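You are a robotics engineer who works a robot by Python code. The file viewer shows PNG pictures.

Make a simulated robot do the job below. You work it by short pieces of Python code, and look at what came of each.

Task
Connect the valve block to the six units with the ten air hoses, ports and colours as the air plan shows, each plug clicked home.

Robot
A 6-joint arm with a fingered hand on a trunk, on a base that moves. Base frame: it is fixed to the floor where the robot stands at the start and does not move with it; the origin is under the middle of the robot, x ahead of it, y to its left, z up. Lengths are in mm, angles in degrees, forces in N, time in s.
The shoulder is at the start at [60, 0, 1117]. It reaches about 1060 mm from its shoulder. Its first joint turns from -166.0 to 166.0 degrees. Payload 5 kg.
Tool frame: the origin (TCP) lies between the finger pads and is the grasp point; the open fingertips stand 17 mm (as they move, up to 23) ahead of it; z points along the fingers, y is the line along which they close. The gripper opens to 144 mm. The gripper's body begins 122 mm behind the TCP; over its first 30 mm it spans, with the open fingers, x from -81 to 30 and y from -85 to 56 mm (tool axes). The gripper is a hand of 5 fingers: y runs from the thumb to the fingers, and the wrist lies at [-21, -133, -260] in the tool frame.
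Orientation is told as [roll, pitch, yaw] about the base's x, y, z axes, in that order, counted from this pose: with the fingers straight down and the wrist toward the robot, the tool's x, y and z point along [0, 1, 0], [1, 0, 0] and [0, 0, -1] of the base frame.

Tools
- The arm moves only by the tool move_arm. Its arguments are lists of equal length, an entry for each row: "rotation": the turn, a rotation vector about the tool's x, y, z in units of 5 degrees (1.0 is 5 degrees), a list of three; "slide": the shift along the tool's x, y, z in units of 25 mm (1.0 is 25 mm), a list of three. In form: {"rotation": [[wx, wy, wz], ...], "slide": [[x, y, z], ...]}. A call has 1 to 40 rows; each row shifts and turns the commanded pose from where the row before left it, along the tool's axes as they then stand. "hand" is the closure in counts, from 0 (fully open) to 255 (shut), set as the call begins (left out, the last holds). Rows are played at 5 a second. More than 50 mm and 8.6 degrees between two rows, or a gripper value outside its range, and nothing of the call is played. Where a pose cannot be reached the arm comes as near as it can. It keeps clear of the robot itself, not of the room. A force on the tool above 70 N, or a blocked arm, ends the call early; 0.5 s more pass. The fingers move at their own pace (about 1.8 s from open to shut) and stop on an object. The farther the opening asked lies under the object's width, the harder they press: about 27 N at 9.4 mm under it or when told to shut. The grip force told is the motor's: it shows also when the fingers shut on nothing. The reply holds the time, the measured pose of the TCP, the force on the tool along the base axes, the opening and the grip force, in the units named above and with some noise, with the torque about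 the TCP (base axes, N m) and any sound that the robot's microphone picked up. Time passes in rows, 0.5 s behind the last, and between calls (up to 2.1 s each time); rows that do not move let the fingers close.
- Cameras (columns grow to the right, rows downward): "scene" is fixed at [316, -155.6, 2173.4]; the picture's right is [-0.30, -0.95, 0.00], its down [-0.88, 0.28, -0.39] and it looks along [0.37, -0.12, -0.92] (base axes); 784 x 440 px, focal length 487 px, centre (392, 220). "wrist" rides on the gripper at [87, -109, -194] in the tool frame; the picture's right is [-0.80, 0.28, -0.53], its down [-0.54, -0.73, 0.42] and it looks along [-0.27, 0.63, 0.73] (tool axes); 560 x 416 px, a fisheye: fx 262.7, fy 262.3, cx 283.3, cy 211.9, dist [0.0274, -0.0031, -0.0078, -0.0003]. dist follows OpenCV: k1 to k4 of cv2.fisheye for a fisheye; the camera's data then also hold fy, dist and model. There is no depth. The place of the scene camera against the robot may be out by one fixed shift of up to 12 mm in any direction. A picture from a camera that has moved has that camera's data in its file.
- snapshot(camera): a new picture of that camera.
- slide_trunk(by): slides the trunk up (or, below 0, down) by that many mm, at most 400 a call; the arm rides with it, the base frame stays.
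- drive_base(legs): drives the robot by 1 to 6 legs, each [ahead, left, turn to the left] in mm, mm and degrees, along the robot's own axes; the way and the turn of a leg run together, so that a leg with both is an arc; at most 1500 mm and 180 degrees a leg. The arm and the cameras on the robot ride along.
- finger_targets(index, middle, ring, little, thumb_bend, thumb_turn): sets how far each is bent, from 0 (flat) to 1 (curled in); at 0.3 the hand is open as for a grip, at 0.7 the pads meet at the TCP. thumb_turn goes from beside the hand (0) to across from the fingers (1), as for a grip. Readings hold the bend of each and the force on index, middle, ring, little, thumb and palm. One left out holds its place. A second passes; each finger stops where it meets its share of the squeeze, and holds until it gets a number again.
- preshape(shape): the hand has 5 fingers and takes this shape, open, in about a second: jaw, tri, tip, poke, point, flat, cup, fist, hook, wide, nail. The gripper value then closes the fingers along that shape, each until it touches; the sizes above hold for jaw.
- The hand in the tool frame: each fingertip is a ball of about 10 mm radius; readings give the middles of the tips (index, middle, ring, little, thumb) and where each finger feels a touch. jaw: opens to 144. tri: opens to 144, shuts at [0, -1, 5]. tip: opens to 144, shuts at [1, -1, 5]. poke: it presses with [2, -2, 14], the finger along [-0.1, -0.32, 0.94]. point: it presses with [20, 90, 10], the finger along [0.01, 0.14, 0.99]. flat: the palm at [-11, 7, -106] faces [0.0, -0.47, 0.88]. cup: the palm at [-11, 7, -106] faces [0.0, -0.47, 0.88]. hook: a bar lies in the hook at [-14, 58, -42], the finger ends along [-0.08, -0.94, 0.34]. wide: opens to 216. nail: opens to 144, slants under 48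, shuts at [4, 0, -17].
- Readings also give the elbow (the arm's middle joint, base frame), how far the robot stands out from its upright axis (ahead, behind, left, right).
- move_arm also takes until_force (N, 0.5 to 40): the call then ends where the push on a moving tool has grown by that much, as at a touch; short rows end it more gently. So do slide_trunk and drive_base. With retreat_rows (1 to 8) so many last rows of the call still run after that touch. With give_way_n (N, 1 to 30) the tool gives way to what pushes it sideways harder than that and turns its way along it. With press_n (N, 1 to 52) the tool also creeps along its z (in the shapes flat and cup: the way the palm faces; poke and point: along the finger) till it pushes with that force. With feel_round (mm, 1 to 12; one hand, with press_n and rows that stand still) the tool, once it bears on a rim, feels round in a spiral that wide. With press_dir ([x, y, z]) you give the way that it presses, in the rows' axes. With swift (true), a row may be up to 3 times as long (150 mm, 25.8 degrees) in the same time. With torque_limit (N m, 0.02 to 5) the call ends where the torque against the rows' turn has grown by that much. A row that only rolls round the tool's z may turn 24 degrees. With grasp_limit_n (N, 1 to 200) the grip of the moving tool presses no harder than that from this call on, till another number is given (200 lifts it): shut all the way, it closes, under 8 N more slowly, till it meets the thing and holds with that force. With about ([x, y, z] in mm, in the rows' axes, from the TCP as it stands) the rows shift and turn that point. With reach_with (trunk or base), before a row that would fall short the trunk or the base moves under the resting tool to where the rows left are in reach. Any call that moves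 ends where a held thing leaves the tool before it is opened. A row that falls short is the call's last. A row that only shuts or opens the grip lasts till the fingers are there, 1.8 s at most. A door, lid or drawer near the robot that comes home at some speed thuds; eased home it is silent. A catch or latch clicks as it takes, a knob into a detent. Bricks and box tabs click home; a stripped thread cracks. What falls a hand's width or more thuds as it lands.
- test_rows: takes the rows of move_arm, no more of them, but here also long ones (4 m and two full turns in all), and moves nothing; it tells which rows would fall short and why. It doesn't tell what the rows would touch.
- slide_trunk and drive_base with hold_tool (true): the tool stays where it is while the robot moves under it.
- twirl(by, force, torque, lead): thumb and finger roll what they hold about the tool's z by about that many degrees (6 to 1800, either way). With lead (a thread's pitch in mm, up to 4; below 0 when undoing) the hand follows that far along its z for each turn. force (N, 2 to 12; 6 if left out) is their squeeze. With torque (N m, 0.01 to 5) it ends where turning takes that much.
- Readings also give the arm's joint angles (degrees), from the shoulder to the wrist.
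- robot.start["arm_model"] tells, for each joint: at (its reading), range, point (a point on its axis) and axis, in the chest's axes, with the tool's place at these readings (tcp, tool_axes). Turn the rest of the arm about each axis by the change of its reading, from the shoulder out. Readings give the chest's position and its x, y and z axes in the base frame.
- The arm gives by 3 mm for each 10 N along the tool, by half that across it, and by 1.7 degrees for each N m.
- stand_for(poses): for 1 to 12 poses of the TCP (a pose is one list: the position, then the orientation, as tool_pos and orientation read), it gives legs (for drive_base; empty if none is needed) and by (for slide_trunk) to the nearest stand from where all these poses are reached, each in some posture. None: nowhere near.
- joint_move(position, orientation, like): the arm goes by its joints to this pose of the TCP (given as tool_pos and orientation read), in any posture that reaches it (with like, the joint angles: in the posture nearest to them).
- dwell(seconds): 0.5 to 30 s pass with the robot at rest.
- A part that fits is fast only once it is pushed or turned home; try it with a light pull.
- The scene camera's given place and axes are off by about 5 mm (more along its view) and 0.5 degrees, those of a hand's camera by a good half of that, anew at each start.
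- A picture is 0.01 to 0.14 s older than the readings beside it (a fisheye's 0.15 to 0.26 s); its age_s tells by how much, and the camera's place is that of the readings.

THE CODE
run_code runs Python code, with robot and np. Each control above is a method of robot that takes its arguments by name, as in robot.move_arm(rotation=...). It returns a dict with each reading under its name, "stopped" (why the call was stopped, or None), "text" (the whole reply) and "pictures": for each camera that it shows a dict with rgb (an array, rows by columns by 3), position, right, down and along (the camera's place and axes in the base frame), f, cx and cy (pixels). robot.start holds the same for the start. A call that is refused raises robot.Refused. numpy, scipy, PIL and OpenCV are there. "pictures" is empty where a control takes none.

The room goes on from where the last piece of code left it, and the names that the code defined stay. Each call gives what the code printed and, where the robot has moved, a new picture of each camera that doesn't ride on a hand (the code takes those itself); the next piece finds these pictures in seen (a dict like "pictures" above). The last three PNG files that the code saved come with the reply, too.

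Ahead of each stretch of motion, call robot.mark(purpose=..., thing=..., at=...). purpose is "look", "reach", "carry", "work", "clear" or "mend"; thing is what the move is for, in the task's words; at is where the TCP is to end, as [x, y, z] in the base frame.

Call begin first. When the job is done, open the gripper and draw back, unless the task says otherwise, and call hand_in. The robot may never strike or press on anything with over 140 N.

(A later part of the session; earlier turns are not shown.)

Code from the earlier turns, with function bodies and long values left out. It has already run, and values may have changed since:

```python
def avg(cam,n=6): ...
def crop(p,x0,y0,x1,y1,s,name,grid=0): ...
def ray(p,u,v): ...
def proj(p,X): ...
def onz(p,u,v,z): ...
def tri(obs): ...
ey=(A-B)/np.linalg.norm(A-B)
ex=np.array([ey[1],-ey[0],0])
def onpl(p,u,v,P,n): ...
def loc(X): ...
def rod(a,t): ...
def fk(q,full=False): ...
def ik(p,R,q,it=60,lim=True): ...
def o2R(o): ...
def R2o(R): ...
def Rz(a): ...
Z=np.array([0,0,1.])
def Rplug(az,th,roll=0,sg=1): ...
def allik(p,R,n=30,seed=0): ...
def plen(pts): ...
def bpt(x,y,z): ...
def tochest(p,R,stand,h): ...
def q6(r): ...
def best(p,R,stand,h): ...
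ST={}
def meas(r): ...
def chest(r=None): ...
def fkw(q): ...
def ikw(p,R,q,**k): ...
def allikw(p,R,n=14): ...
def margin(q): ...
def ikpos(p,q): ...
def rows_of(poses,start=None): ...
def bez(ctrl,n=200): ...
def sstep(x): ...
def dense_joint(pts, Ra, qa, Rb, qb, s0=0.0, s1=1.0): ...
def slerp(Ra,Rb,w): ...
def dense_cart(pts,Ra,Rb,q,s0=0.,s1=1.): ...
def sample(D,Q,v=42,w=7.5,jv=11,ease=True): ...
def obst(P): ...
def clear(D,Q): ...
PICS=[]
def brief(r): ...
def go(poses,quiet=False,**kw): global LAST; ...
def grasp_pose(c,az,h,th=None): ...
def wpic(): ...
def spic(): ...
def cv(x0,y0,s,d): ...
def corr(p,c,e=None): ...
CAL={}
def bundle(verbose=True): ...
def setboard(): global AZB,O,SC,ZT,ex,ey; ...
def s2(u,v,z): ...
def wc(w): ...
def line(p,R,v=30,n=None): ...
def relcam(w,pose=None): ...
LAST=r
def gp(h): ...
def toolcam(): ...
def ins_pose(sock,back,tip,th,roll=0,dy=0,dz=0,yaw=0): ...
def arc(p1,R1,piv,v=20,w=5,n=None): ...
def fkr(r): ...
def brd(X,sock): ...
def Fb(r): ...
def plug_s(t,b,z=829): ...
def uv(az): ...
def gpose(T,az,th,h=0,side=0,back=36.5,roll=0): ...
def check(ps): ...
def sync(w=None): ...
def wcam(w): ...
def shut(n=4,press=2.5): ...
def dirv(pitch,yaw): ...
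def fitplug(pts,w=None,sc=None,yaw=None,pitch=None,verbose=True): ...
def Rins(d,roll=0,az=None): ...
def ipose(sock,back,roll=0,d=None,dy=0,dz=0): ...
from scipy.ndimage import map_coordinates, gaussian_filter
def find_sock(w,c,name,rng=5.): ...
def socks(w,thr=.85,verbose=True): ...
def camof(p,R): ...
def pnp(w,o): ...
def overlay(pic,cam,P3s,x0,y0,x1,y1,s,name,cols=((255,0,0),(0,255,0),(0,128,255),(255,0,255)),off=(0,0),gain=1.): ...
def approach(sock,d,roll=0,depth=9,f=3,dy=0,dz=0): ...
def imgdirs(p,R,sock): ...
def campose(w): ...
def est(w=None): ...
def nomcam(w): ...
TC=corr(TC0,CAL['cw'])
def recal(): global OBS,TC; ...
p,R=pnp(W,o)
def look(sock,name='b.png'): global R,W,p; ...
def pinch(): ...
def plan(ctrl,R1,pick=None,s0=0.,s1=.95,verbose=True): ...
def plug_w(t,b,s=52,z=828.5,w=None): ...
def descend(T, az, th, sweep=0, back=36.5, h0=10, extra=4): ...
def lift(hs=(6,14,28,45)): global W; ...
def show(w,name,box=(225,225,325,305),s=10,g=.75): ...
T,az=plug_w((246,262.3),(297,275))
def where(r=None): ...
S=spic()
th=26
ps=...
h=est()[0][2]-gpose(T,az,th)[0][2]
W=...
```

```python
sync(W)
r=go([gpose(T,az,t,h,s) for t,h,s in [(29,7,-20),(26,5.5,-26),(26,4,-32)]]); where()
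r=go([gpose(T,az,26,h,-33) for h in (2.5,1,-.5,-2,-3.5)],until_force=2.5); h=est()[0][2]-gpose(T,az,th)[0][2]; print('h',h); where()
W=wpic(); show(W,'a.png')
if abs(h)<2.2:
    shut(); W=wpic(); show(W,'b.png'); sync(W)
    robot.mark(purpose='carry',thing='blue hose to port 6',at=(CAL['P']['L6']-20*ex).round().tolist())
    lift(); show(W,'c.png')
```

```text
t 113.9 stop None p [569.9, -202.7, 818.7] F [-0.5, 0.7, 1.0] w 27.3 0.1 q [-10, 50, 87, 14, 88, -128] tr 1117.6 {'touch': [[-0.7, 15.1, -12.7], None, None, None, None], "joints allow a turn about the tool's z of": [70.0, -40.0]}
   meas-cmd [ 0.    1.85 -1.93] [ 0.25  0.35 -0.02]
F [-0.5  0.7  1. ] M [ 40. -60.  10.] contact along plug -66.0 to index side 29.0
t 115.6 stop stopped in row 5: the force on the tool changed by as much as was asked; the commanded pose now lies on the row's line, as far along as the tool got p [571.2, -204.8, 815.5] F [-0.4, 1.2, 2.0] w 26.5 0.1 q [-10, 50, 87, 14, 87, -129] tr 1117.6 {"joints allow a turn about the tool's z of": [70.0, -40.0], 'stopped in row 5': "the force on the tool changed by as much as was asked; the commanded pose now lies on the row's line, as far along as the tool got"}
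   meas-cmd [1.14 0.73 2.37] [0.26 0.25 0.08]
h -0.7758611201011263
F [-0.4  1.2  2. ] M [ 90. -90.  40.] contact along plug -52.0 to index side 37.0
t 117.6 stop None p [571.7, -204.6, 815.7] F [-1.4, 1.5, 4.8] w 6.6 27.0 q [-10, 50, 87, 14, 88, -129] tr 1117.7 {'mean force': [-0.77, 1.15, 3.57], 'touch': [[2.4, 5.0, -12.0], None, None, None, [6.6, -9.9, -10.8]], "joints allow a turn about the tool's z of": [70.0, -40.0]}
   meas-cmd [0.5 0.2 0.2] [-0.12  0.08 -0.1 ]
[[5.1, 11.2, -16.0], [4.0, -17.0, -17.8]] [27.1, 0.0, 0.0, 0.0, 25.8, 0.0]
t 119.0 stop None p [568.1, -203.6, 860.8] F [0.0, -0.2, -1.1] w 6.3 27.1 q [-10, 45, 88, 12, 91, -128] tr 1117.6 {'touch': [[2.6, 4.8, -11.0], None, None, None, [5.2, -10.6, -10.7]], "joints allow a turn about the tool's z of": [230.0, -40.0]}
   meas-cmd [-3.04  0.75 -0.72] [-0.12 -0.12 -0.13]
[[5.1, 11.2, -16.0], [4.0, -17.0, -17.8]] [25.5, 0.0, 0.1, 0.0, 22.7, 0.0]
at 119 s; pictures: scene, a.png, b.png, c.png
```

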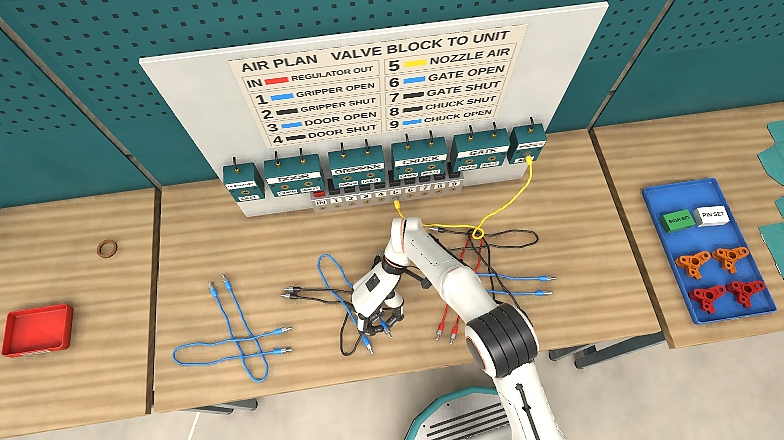

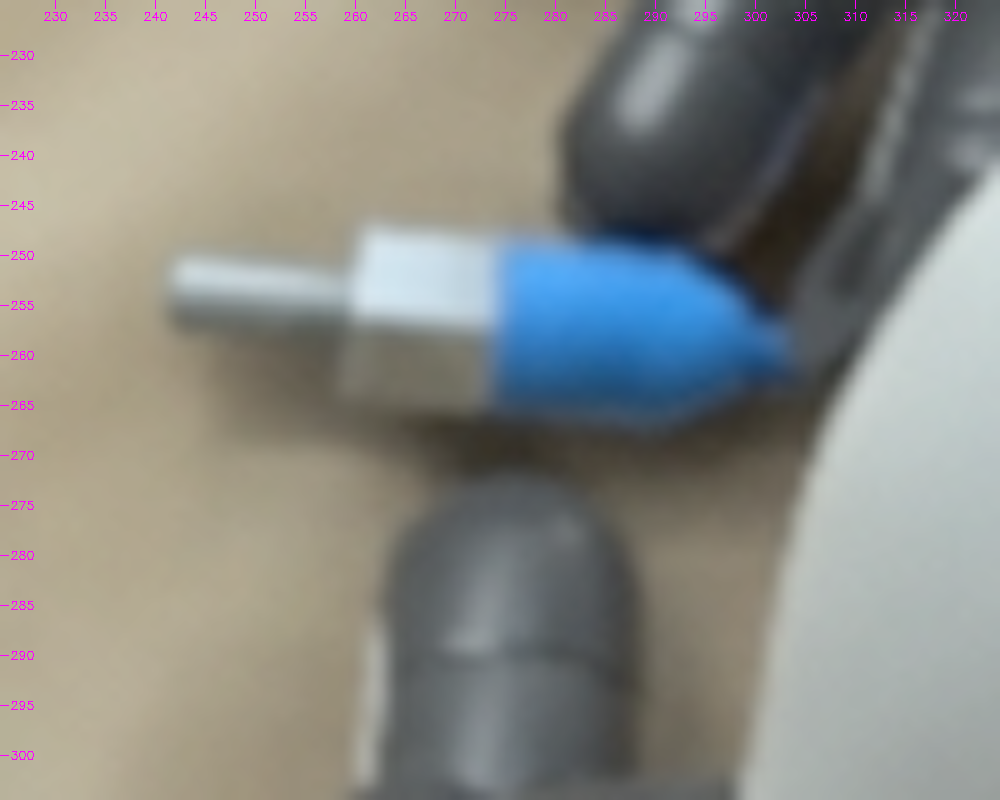

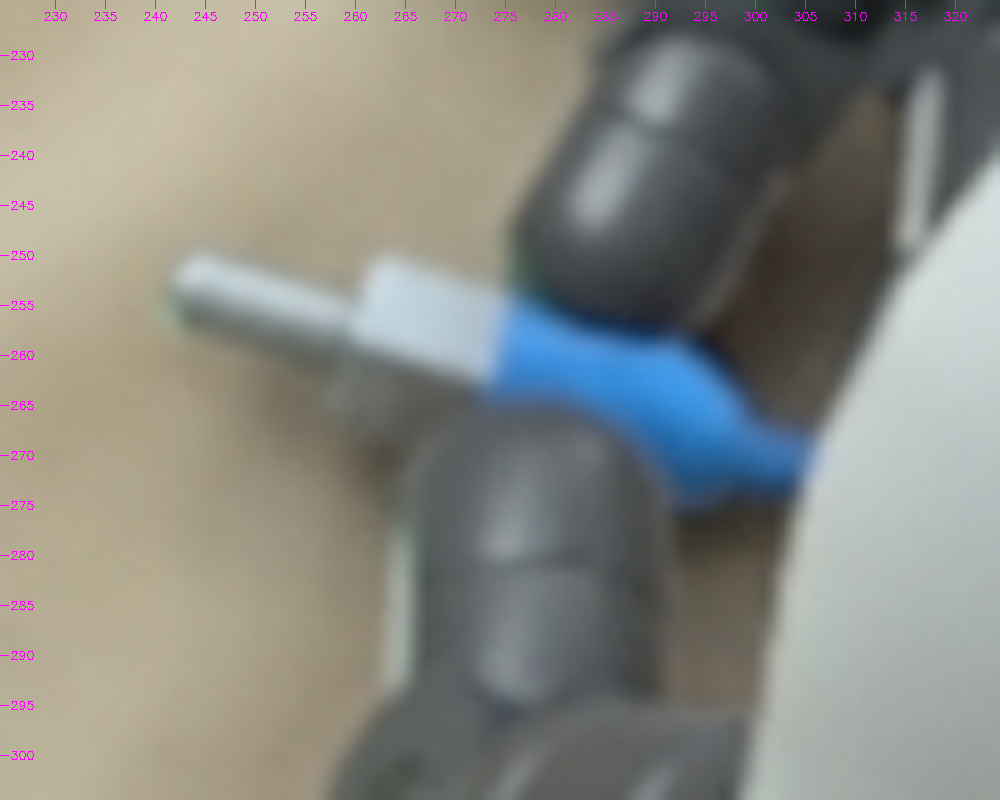

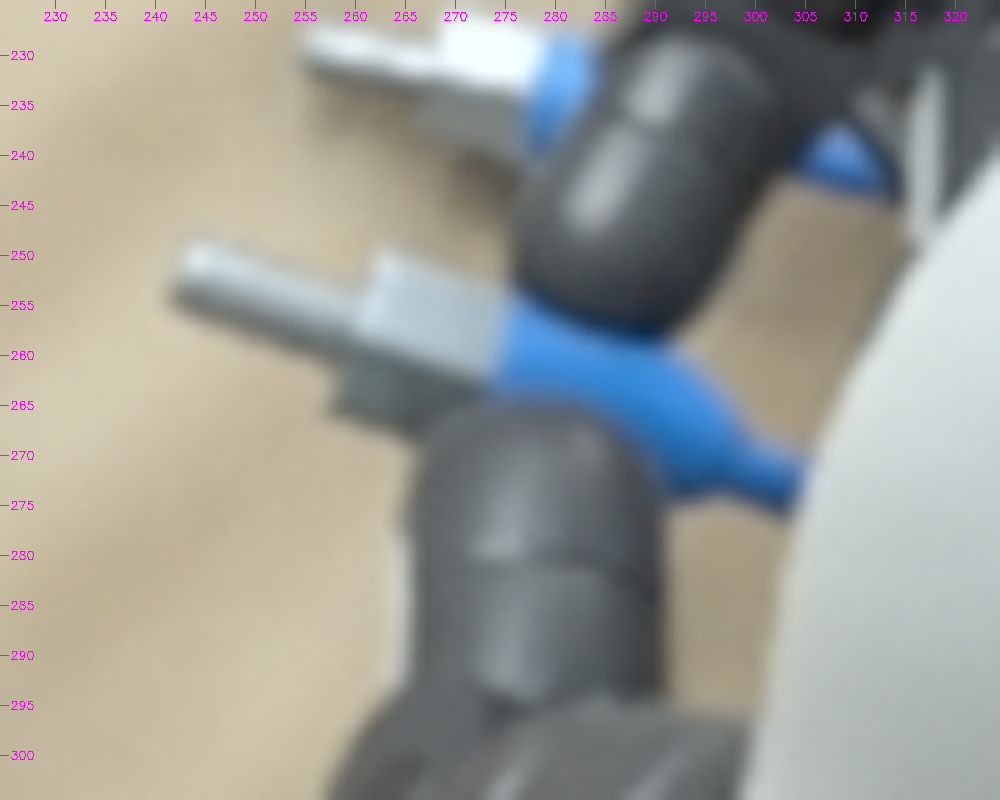

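```python
TIP,DIR=fitplug({0:(241.7,251.3),16:(260,257.7),27.5:(274.3,262.5),52:(299.5,271.5)},yaw=(-1,2))
p1,R1=ipose('L6',40,-10,dirv(22,0)); p0=ST['p']
pl=plan([p0+Z*110,p1-ex*200+Z*90,p1-ex*60+Z*10,p1],R1,s1=.88)
for o in pl: check(o[1])
```

```text
tip [35.1 -4.6  0.3] pitch 20.0 yaw -2.5 pinch at 34.6 line yaw -2.2 sd [0.7 1.1 2.  3.4 1.7] res [-1.6 -0.4 -0.5  0.   2.2  0.6 -0.2 -0.5 -0.   0.2 -0.   0.4  0.2 -0.7]
  end [-21.  49.  76. -80.  87. 126.] rows 33 clear (46, 198, 0) margin 43 turn 223 of 162 max tilt 50
  end [-21.  49.  76. 151. -87.  -4.] rows 30 clear (46, 198, 0) margin 12 turn 197 of 162 max tilt 25
  test: every row is in reach
  test: every row is in reach
at 119 s; pictures: scene
```

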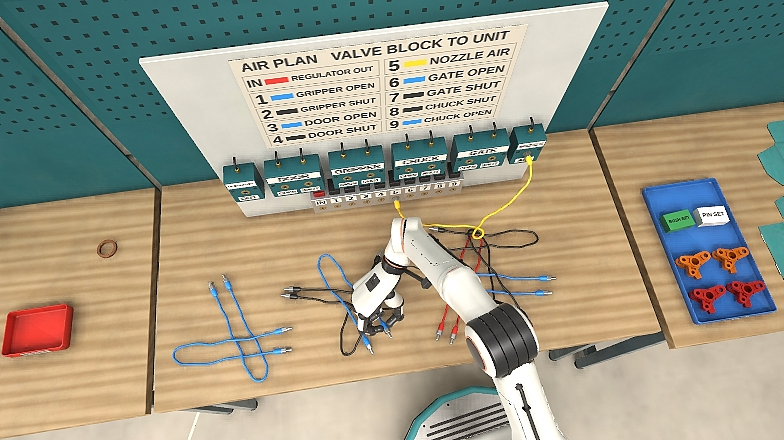

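```python
def standoff(ps,sock):
    global W,S,p,R,o
    r=go(ps+[ps[-1]]); print(np.array(r['fingertips'])[[0,4]].tolist(),r['finger forces'])
    W=wpic(); o=socks(W,verbose=False); p,R=pnp(W,o); ST['p'],ST['R']=p,R
    crop(W,0,0,560,416,2,'a.png'); show(W,'b.png',(230,230,320,295),12); S=spic()
    u=proj(SC,p+R@TIP).astype(int); crop(S,u[0]-22,u[1]-20,u[0]+22,u[1]+16,20,'c.png',5)
standoff(pl[0][1],'L6')
```

```text
t 126.1 stop None p [831.6, -377.8, 902.6] F [-0.5, 1.1, 1.4] w 4.3 26.5 q [-20, 50, 76, 151, -86, -4] tr 1117.7 {'touch': [[6.2, 6.1, -10.1], None, None, None, [8.3, -8.5, -10.8]], "joints allow a turn about the tool's z of": [10.0, -110.0]}
   meas-cmd [ 2.16  0.67 -0.11] [-0.01 -0.1   0.11]
[[6.7, 11.6, -15.4], [3.7, -14.9, -18.6]] [26.0, 0.0, 0.0, 0.1, 24.8, 0.0]
pnp 10 [ 0.92  0.06  0.1   0.05 -0.03 -0.07] rms 0.04
at 126 s; pictures: scene, a.png, b.png, c.png
```

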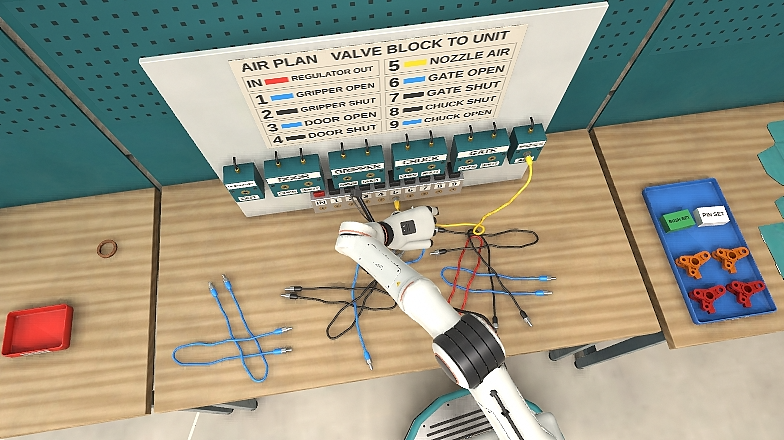

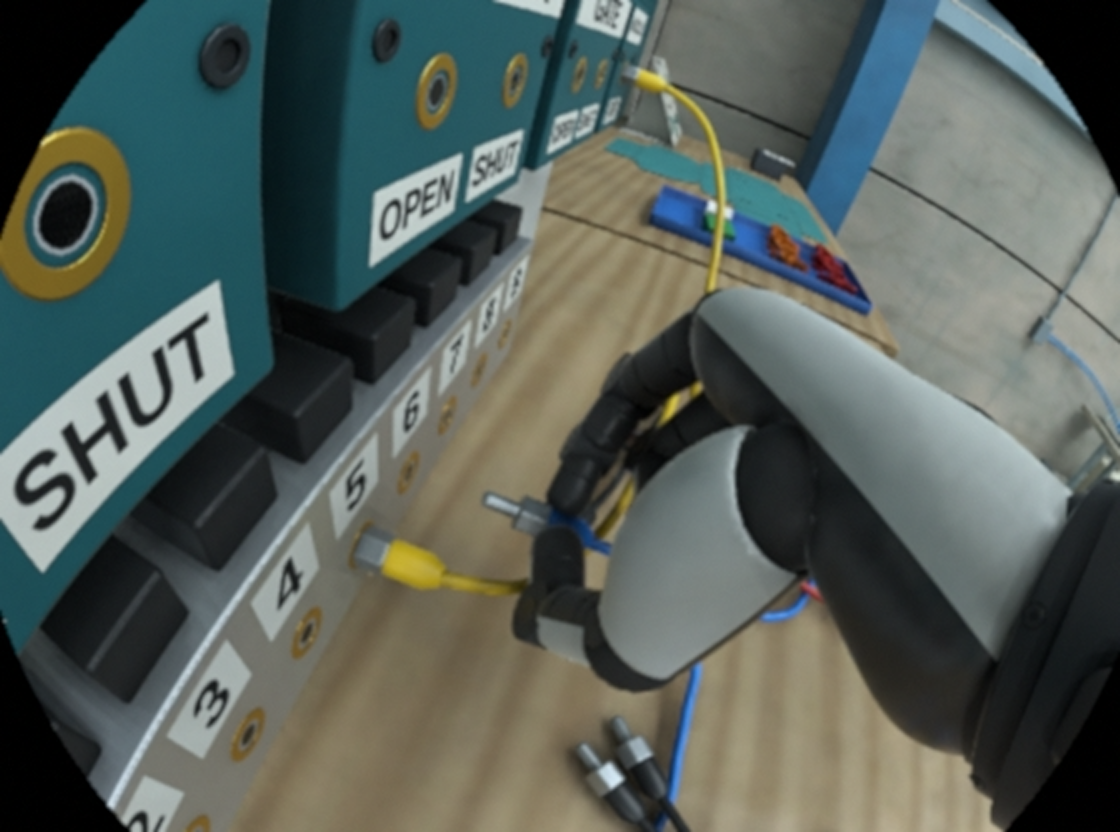

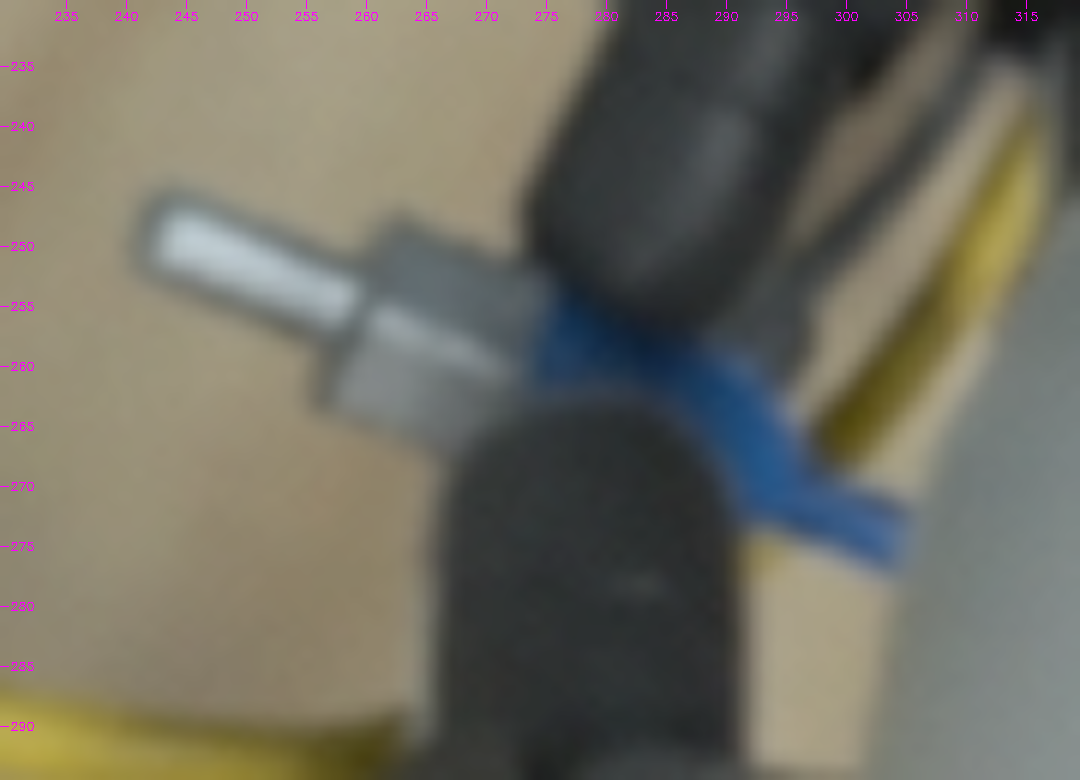

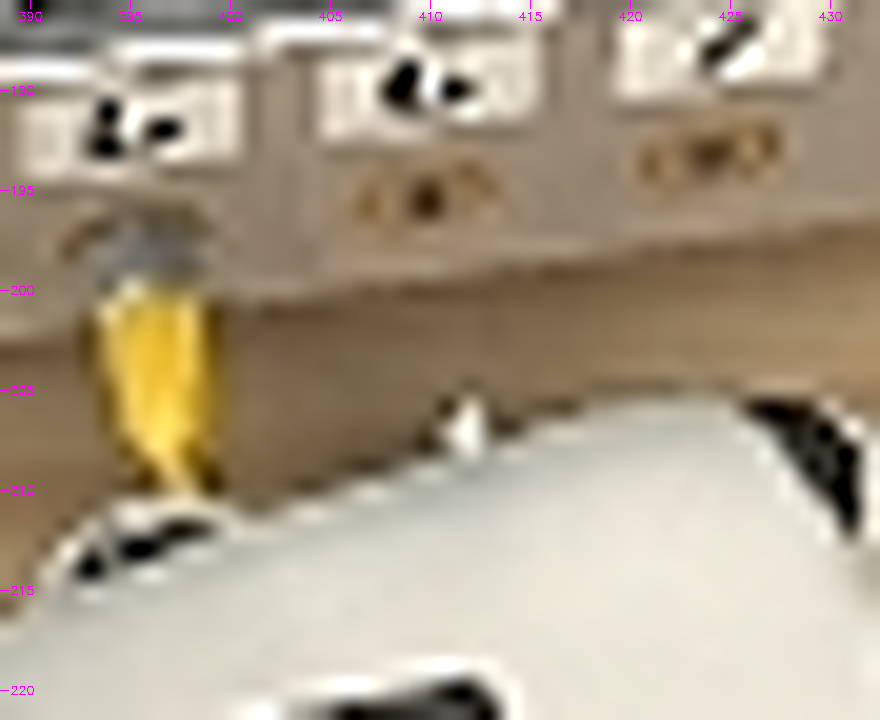

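```python
SOFF=np.array([.3,.15])
def cands(pts,sock,yaws,tip_s=None):
    for yw in yaws:
        T_,D_=fitplug(pts,yaw=(yw,.5)); X=p+R@T_; print('    board',brd(X,sock),'scene',proj(SC,X)+SOFF,'seen',tip_s)
pts={0:(241.5,248.7),16:(259.7,255.3),27.5:(273.5,260.3),52:(297.5,271)}
cands(pts,'L6',(3,0,-3,-6),(411.7,205.5)); print(proj(SC,CAL['P']['L6'])+SOFF)
```

```text
tip [35.3 -0.6  3.3] pitch 25.3 yaw 2.7 pinch at 35.9 line yaw -6.5 sd [0.4 0.4 0.9 1.4 0.5] res [-1.9 -1.5 -0.   0.5  2.3  1.7 -0.8 -2.   0.4  2.3  0.2  1.1 -0.6 -0.7]
    board [-35.68  -4.1   -1.83] scene [413.19 206.43] seen (411.7, 205.5)
tip [36.3 -2.2  0.6] pitch 20.1 yaw -0.2 pinch at 35.2 line yaw -6.5 sd [0.4 0.4 0.9 1.4 0.5] res [-1.4 -1.4 -0.2  0.5  1.9  1.7 -0.8 -2.1  0.   1.6  0.2  1.2 -0.4 -0.4]
    board [-35.81  -2.01   0.76] scene [412.51 206.19] seen (411.7, 205.5)
tip [37.1 -3.9 -2.3] pitch 14.9 yaw -3.1 pinch at 34.6 line yaw -6.5 sd [0.4 0.4 0.9 1.4 0.5] res [-1.2 -1.3 -0.3  0.6  1.8  1.7 -0.5 -2.1 -0.3  1.   0.1  1.2 -0.2 -0.2]
    board [-36.14   0.12   3.4 ] scene [411.83 206.01] seen (411.7, 205.5)
tip [37.7 -5.5 -5.2] pitch 9.7 yaw -5.9 pinch at 34.3 line yaw -6.5 sd [0.4 0.4 0.9 1.4 0.5] res [-1.3 -1.1 -0.5  0.6  1.8  1.6  0.1 -2.2 -0.5  0.3  0.1  1.3  0.   0.2]
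    board [-36.63   2.22   6.  ] scene [411.16 205.88] seen (411.7, 205.5)
[409.7  195.27]
at 126 s; pictures: none, as the robot has not moved
```

```python
TIP,DIR=fitplug(pts,yaw=(-3,.5),verbose=False)
def tipshift(w0,w1,uvt):
    # shift of the nipple between two wrist pictures (px)
    g=lambda w:gaussian_filter(w['rgb'].astype(float)[...,2]-.6*w['rgb'].astype(float)[...,0],.5)
    a,b=g(w0),g(w1); ax=proj(TC,TIP-DIR*20)-proj(TC,TIP); ax/=np.linalg.norm(ax); nn=np.array([-ax[1],ax[0]])
    A,B=np.meshgrid(np.arange(1,17,.5),np.arange(-4.5,4.6,.5)); U=uvt+A[...,None]*ax+B[...,None]*nn
    t=map_coordinates(a,[U[...,1],U[...,0]],order=1); t=t-t.mean(); t/=np.linalg.norm(t); best=(-1,0)
    for s in np.arange(-5,5.01,.1):
        V=U+s*nn; v=map_coordinates(b,[V[...,1],V[...,0]],order=1); v=v-v.mean(); best=max(best,((v*t).sum()/np.linalg.norm(v),s))
    return best
def engage(sock,d,roll=0,depth=7,f=2.5,mid=True):
    global W,p,R
    w0=W
    robot.mark(purpose='work',thing='hose plug into '+NAME[sock],at=(CAL['P'][sock]-20*ex).round().tolist())
    if mid:
        p1,R1=ipose(sock,8,roll,d)
        go(arc(p1,R1,TIP,v=14,w=4)+[(p1,R1)],quiet=True)
        W=wpic(); o=socks(W,verbose=False); p,R=pnp(W,o); ST['p'],ST['R']=p,R; show(W,'a.png',(215,225,315,295),11)
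        print('nipple shift',np.round(tipshift(w0,W,proj(TC,TIP)),2))
    e=brd(p+R@TIP,sock); print('offset',e)
    p0=p-ey*e[1]-Z*e[2]-ex*e[0]
    ss=[s for s in (-15,-10,-6,-4) if s>e[0]+1.5]+list(np.arange(-2.5,depth+.1,1.5))
    go([(p0+ex*s,R) for s in ss],until_force=f)
    look(sock); return brd(p+R@TIP,sock)[0]
NAME=dict(REG='REGULATOR OUT',DO='DOOR OPEN',DS='DOOR SHUT',GrO='GRIPPER OPEN',GrS='GRIPPER SHUT',CO='CHUCK OPEN',CS='CHUCK SHUT',GaO='GATE OPEN',GaS='GATE SHUT',NOZ='NOZZLE AIR',LIN='valve port IN',**{'L%d'%i:'valve port %d'%i for i in range(1,10)})
engage('L6',dirv(21,-1.5),-10)
```

```text
pnp 6 [ 0.85  0.82 -0.07 -0.01  0.06  0.02] rms 0.21
nipple shift [0.75 1.9 ]
offset [-10.22  -0.2   -0.31]
t 128.6 stop stopped in row 3: the force on the tool changed by as much as was asked; the commanded pose now lies on the row's line, as far along as the tool got p [858.4, -381.2, 899.6] F [-7.7, -0.4, 2.1] w 2.9 27.5 q [-19, 55, 67, 153, -90, -7] tr 1118.0 {'touch': [[0.9, 5.4, -9.7], None, None, None, [1.7, -7.7, -9.6]], "joints allow a turn about the tool's z of": [10.0, -110.0], 'stopped in row 3': "the force on the tool changed by as much as was asked; the commanded pose now lies on the row's line, as far along as the tool got"}
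   meas-cmd [-15.89   3.27  -0.43] [-0.08 -0.16  0.11]
pnp 6 [ 0.68  0.04  0.19 -0.01 -0.03  0.02] rms 0.13
tip [-9.12  0.46  0.25] F [-7.6 -1.5  2.1] [[3.8, 12.8, -14.7], [-1.3, -15.7, -18.3]] socket px [232.51 244.54] tip px [242.29 248.6 ]
at 129 s; pictures: scene, a.png, b.png
```

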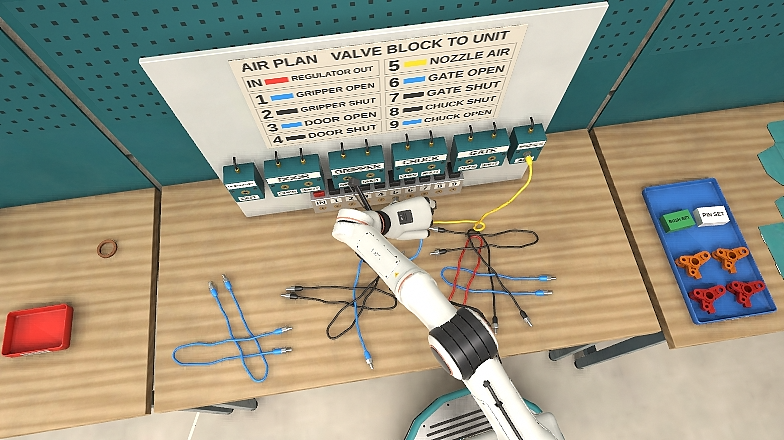

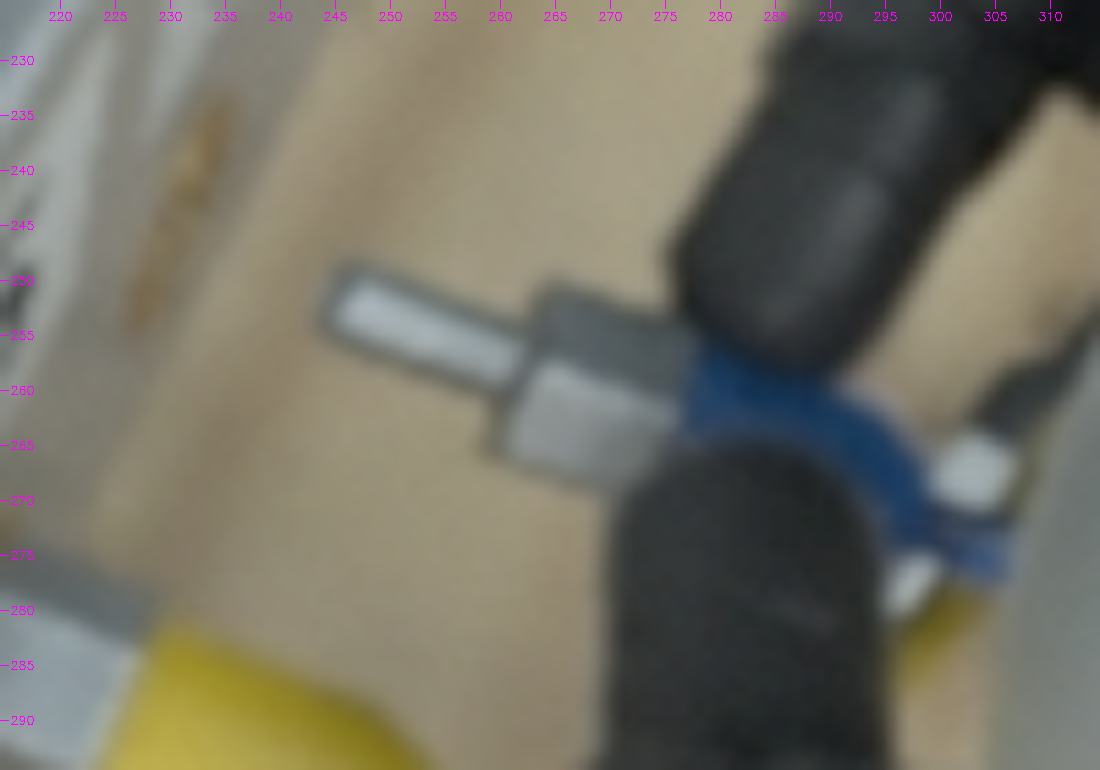

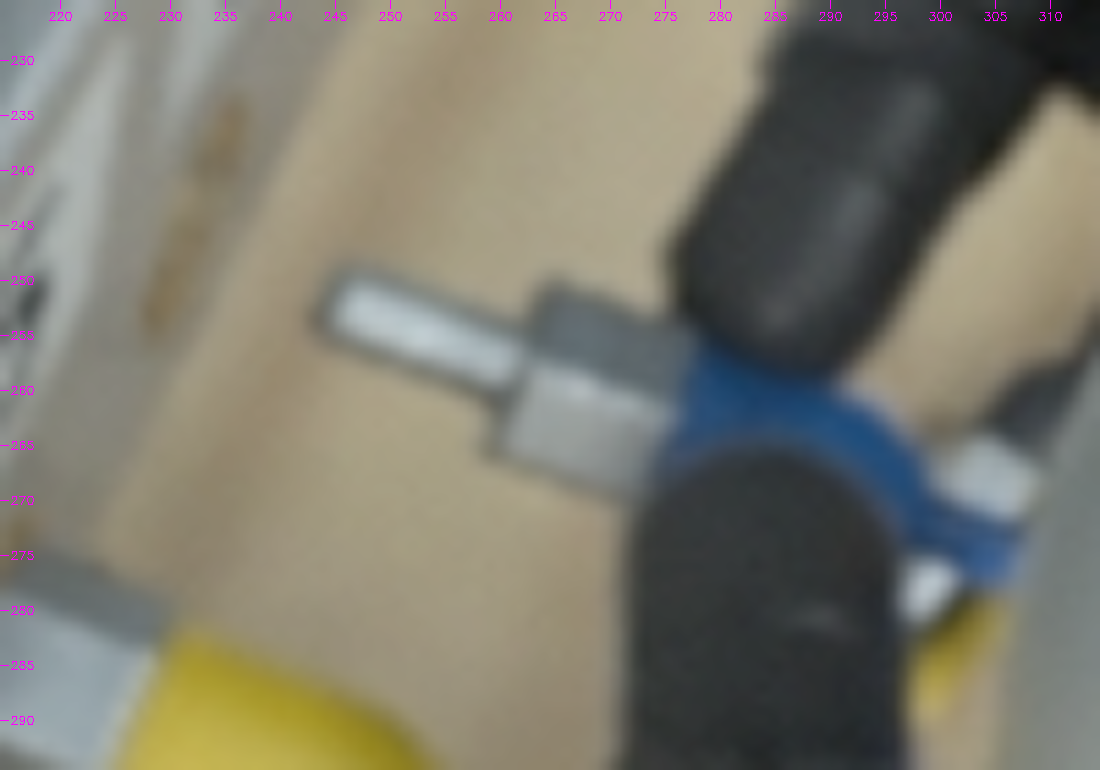

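```python
Wc=[w for w in PICS if w['r']['clock']==126.1][0]
show(Wc,'a.png',(235,190,345,345),7,.55)
Xv=np.array([1.,0,0])
for xx in (12,15): print(onpl(TC,261,314,Xv*xx,Xv))
print('neighbour axis in tool',[(R.T@(CAL['P']['L5']-ex*s-p)).round(1) for s in(30,36,45)])
where(); print(LAST['wrist_torque'],LAST['force'], R.T@np.array(LAST['wrist_torque']),R.T@np.array(LAST['force']))
```

```text
[ 12.   -55.87 -28.52]
[ 15.   -58.09 -35.35]
neighbour axis in tool [array([ 19.7, -44.7, -16.6]), array([ 14.1, -44.6, -18.7]), array([  5.7, -44.5, -21.9])]
F [-7.7 -0.4  2.1] M [ 70. -40. 260.] contact along plug 16.0 to index side -35.0
[0.07, -0.04, 0.26] [-7.7, -0.4, 2.1] [ 0.16  0.07 -0.21] [-6.39  1.98 -4.38]
at 129 s; pictures: a.png
```

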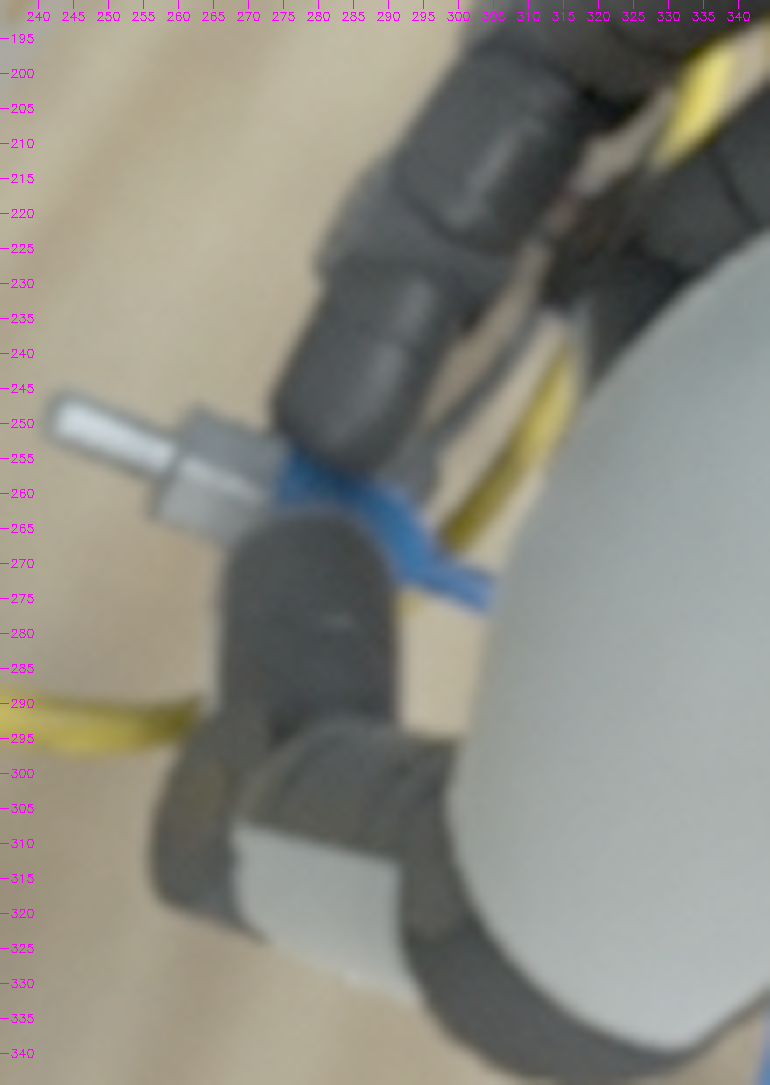

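```python
robot.mark(purpose='mend',thing='blue hose to port 6',at=(CAL['P']['L6']-50*ex).round().tolist())
ST['p']=p+ex*3; ST['R']=R
p1,R1=ipose('L6',14,13,dirv(22,-1.5)); print(ikw(p1,R1,ST['q']),ikw(*ipose('L6',-16,13,dirv(27,-1.5)),ST['q']))
ps=[(p-ex*4,R)]; ST_=dict(ST); ST['p']=p-ex*4; ps+=arc(p1,R1,TIP,w=5); ST.update(ST_)
standoff(ps,'L6'); print('neighbour axis in tool',[(R.T@(CAL['P']['L5']-ex*s-p)).round(1) for s in(30,45)])
```

```text
(array([-12.74,  44.08,  78.55, 160.87, -65.87, -19.12]), True) (array([-12.67,  47.1 ,  75.35, 156.11, -63.26, -14.85]), True)
t 130.7 stop None p [853.2, -373.4, 898.4] F [0.1, 0.1, 0.3] w 2.9 26.6 q [-13, 44, 79, 161, -66, -18] tr 1118.1 {'touch': [[2.1, 5.4, -9.7], None, None, None, [0.0, -7.9, -9.6]], "joints allow a turn about the tool's z of": [0.0, -320.0]}
   meas-cmd [-2.12  1.4   0.17] [ 0.09 -0.06 -0.68]
[[4.2, 12.3, -15.0], [0.8, -14.5, -18.0]] [27.8, 0.1, 0.0, 0.0, 29.3, 0.1]
pnp 5 [ 0.3   0.11 -0.35 -0.02 -0.04  0.04] rms 0.05
neighbour axis in tool [array([ 19.6, -44.1,   0.6]), array([  5.8, -43.6,  -5.1])]
at 131 s; pictures: scene, a.png, b.png, c.png
```

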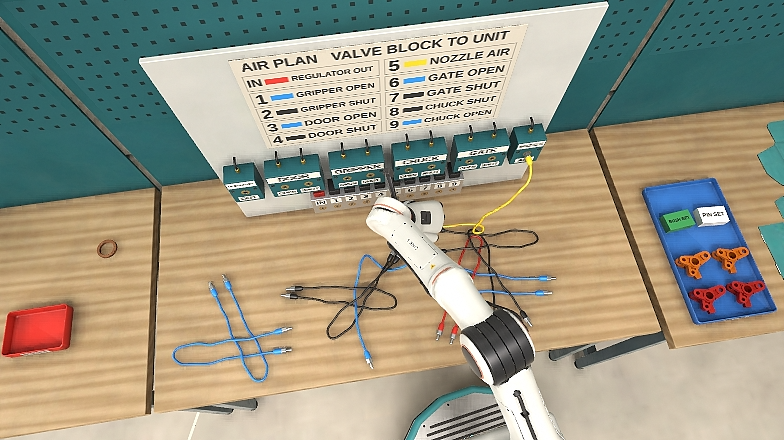

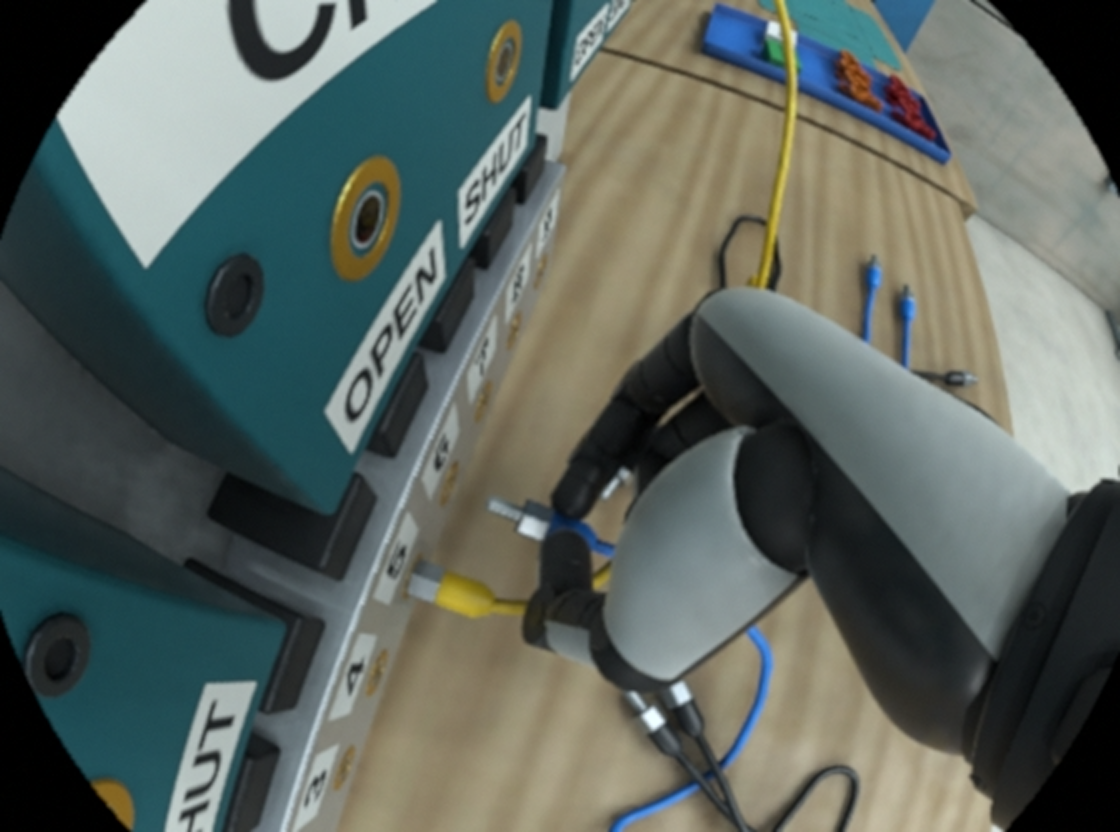

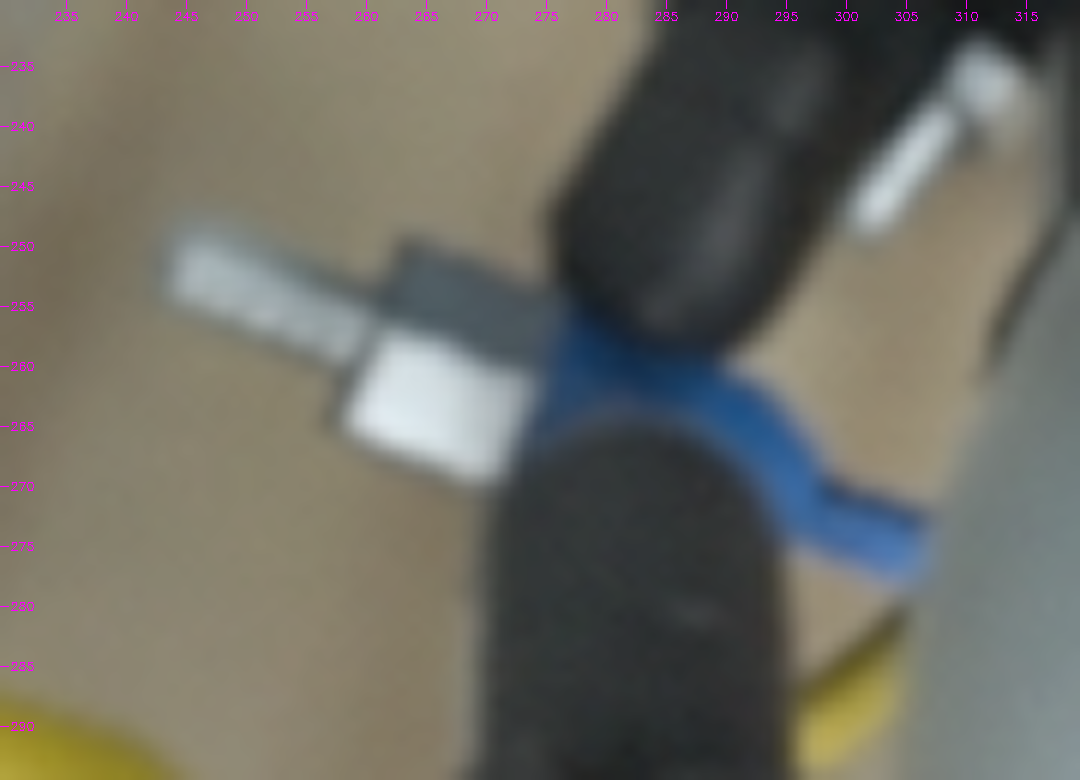

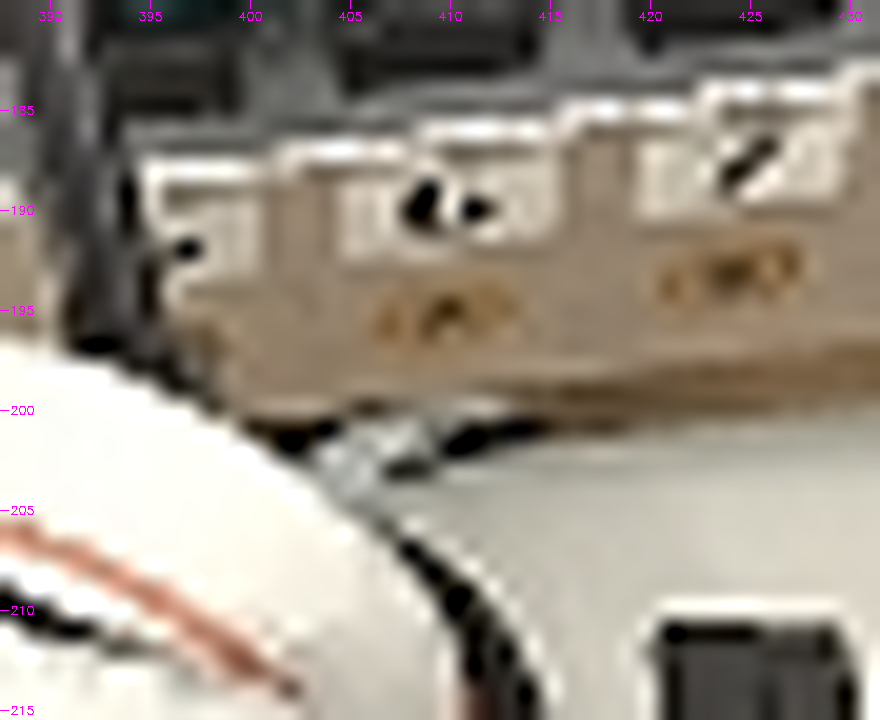

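```python
pts={0:(243,251),16:(260.7,257.3),27.5:(274.7,262.2),52:(298,271.2)}
TIP,DIR=fitplug(pts,yaw=(-3,.7))
engage('L6',None,mid=False)
```

```text
tip [34.5 -3.6  0.6] pitch 16.9 yaw -3.3 pinch at 35.7 line yaw -7.2 sd [0.4 0.5 1.1 1.7 0.7] res [-0.8 -0.7 -0.5  0.2  2.   0.9 -1.3 -1.  -0.   1.1  0.1  0.5 -0.1 -0.4]
offset [-17.8    0.94  -3.86]
t 133.5 stop stopped in row 9: the force on the tool changed by as much as was asked; the commanded pose now lies on the row's line, as far along as the tool got p [870.7, -376.5, 900.2] F [0.5, -0.1, 1.5] w 3.2 27.1 q [-12, 46, 74, 162, -68, -20] tr 1118.1 {'touch': [[2.6, 5.9, -10.1], None, None, None, [0.7, -8.1, -10.6]], "joints allow a turn about the tool's z of": [0.0, -320.0], 'stopped in row 9': "the force on the tool changed by as much as was asked; the commanded pose now lies on the row's line, as far along as the tool got"}
   meas-cmd [-6.22  1.74 -1.57] [-0.08  0.18  0.07]
pnp 2 [ 0.48 -0.43  0.5   0.02  0.03  0.02] rms 0.01
tip [ 0.66  0.43 -0.24] F [ 0.5 -0.   1.5] [[4.2, 12.3, -15.0], [0.8, -14.5, -18.0]] socket px [244.43 250.7 ] tip px [243.53 250.98]
at 134 s; pictures: scene, b.png
```

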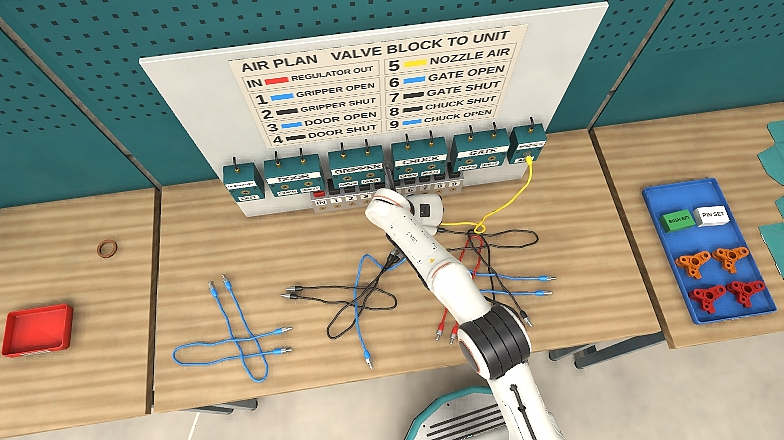

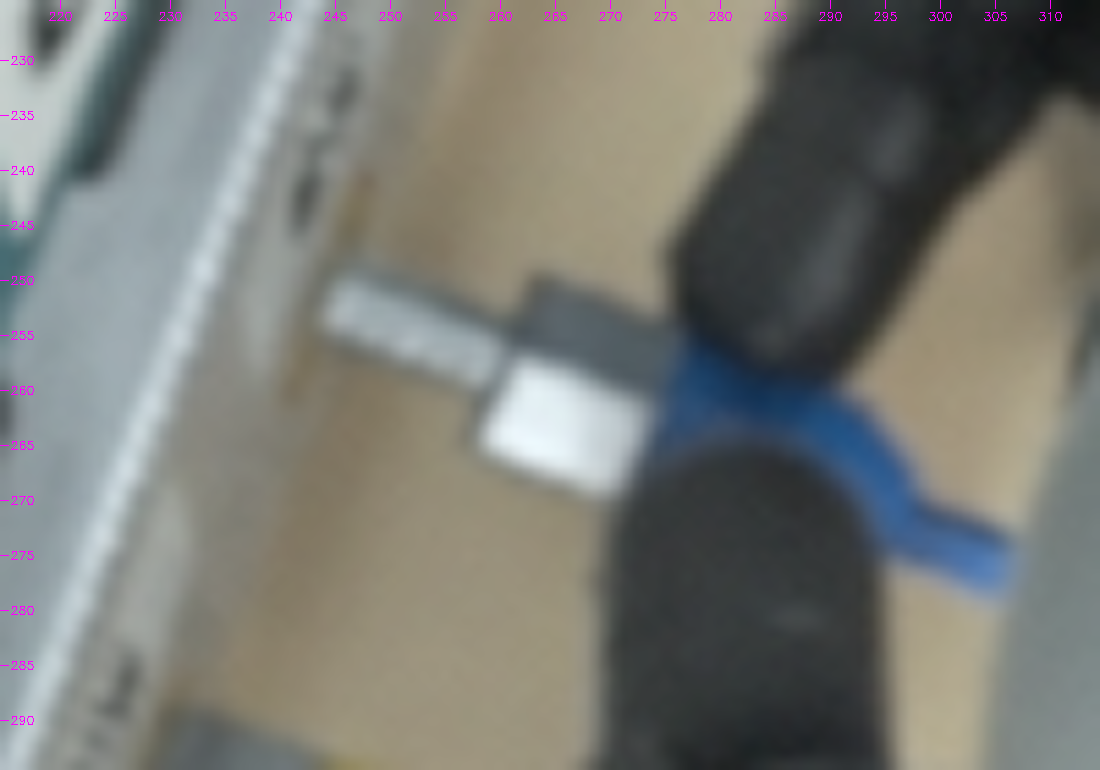

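```python
def feel(sock,press=6,rad=4):
    pe=(ST['R'].T@ex).round(4).tolist()
    r=go([(ST['p'],ST['R'])]*3,press_n=press,press_dir=pe,feel_round=rad); look(sock); return brd(p+R@TIP,sock)[0]
feel('L6')
```

```text
t 152.9 stop None p [873.9, -376.7, 901.4] F [-7.4, 1.8, 1.1] w 3.5 27.4 q [-12, 46, 74, 161, -67, -20] tr 1118.0 {'mean force': [-3.94, 0.76, 0.06], 'touch': [[2.8, 5.8, -9.0], None, None, None, [2.2, -9.2, -9.6]], "joints allow a turn about the tool's z of": [0.0, -320.0], 'the tool went since the first touch': [1.8, -0.8, -0.5]}
   meas-cmd [ 3.2 -0.2  1.2] [-0.44 -0.71  0.42]
tip [3.7  0.64 0.31] F [-4.   0.2  0.1] [[5.3, 11.5, -15.6], [1.3, -15.6, -17.9]] socket px [247.83 251.83] tip px [243.53 250.98]
at 153 s; pictures: scene, b.png
```

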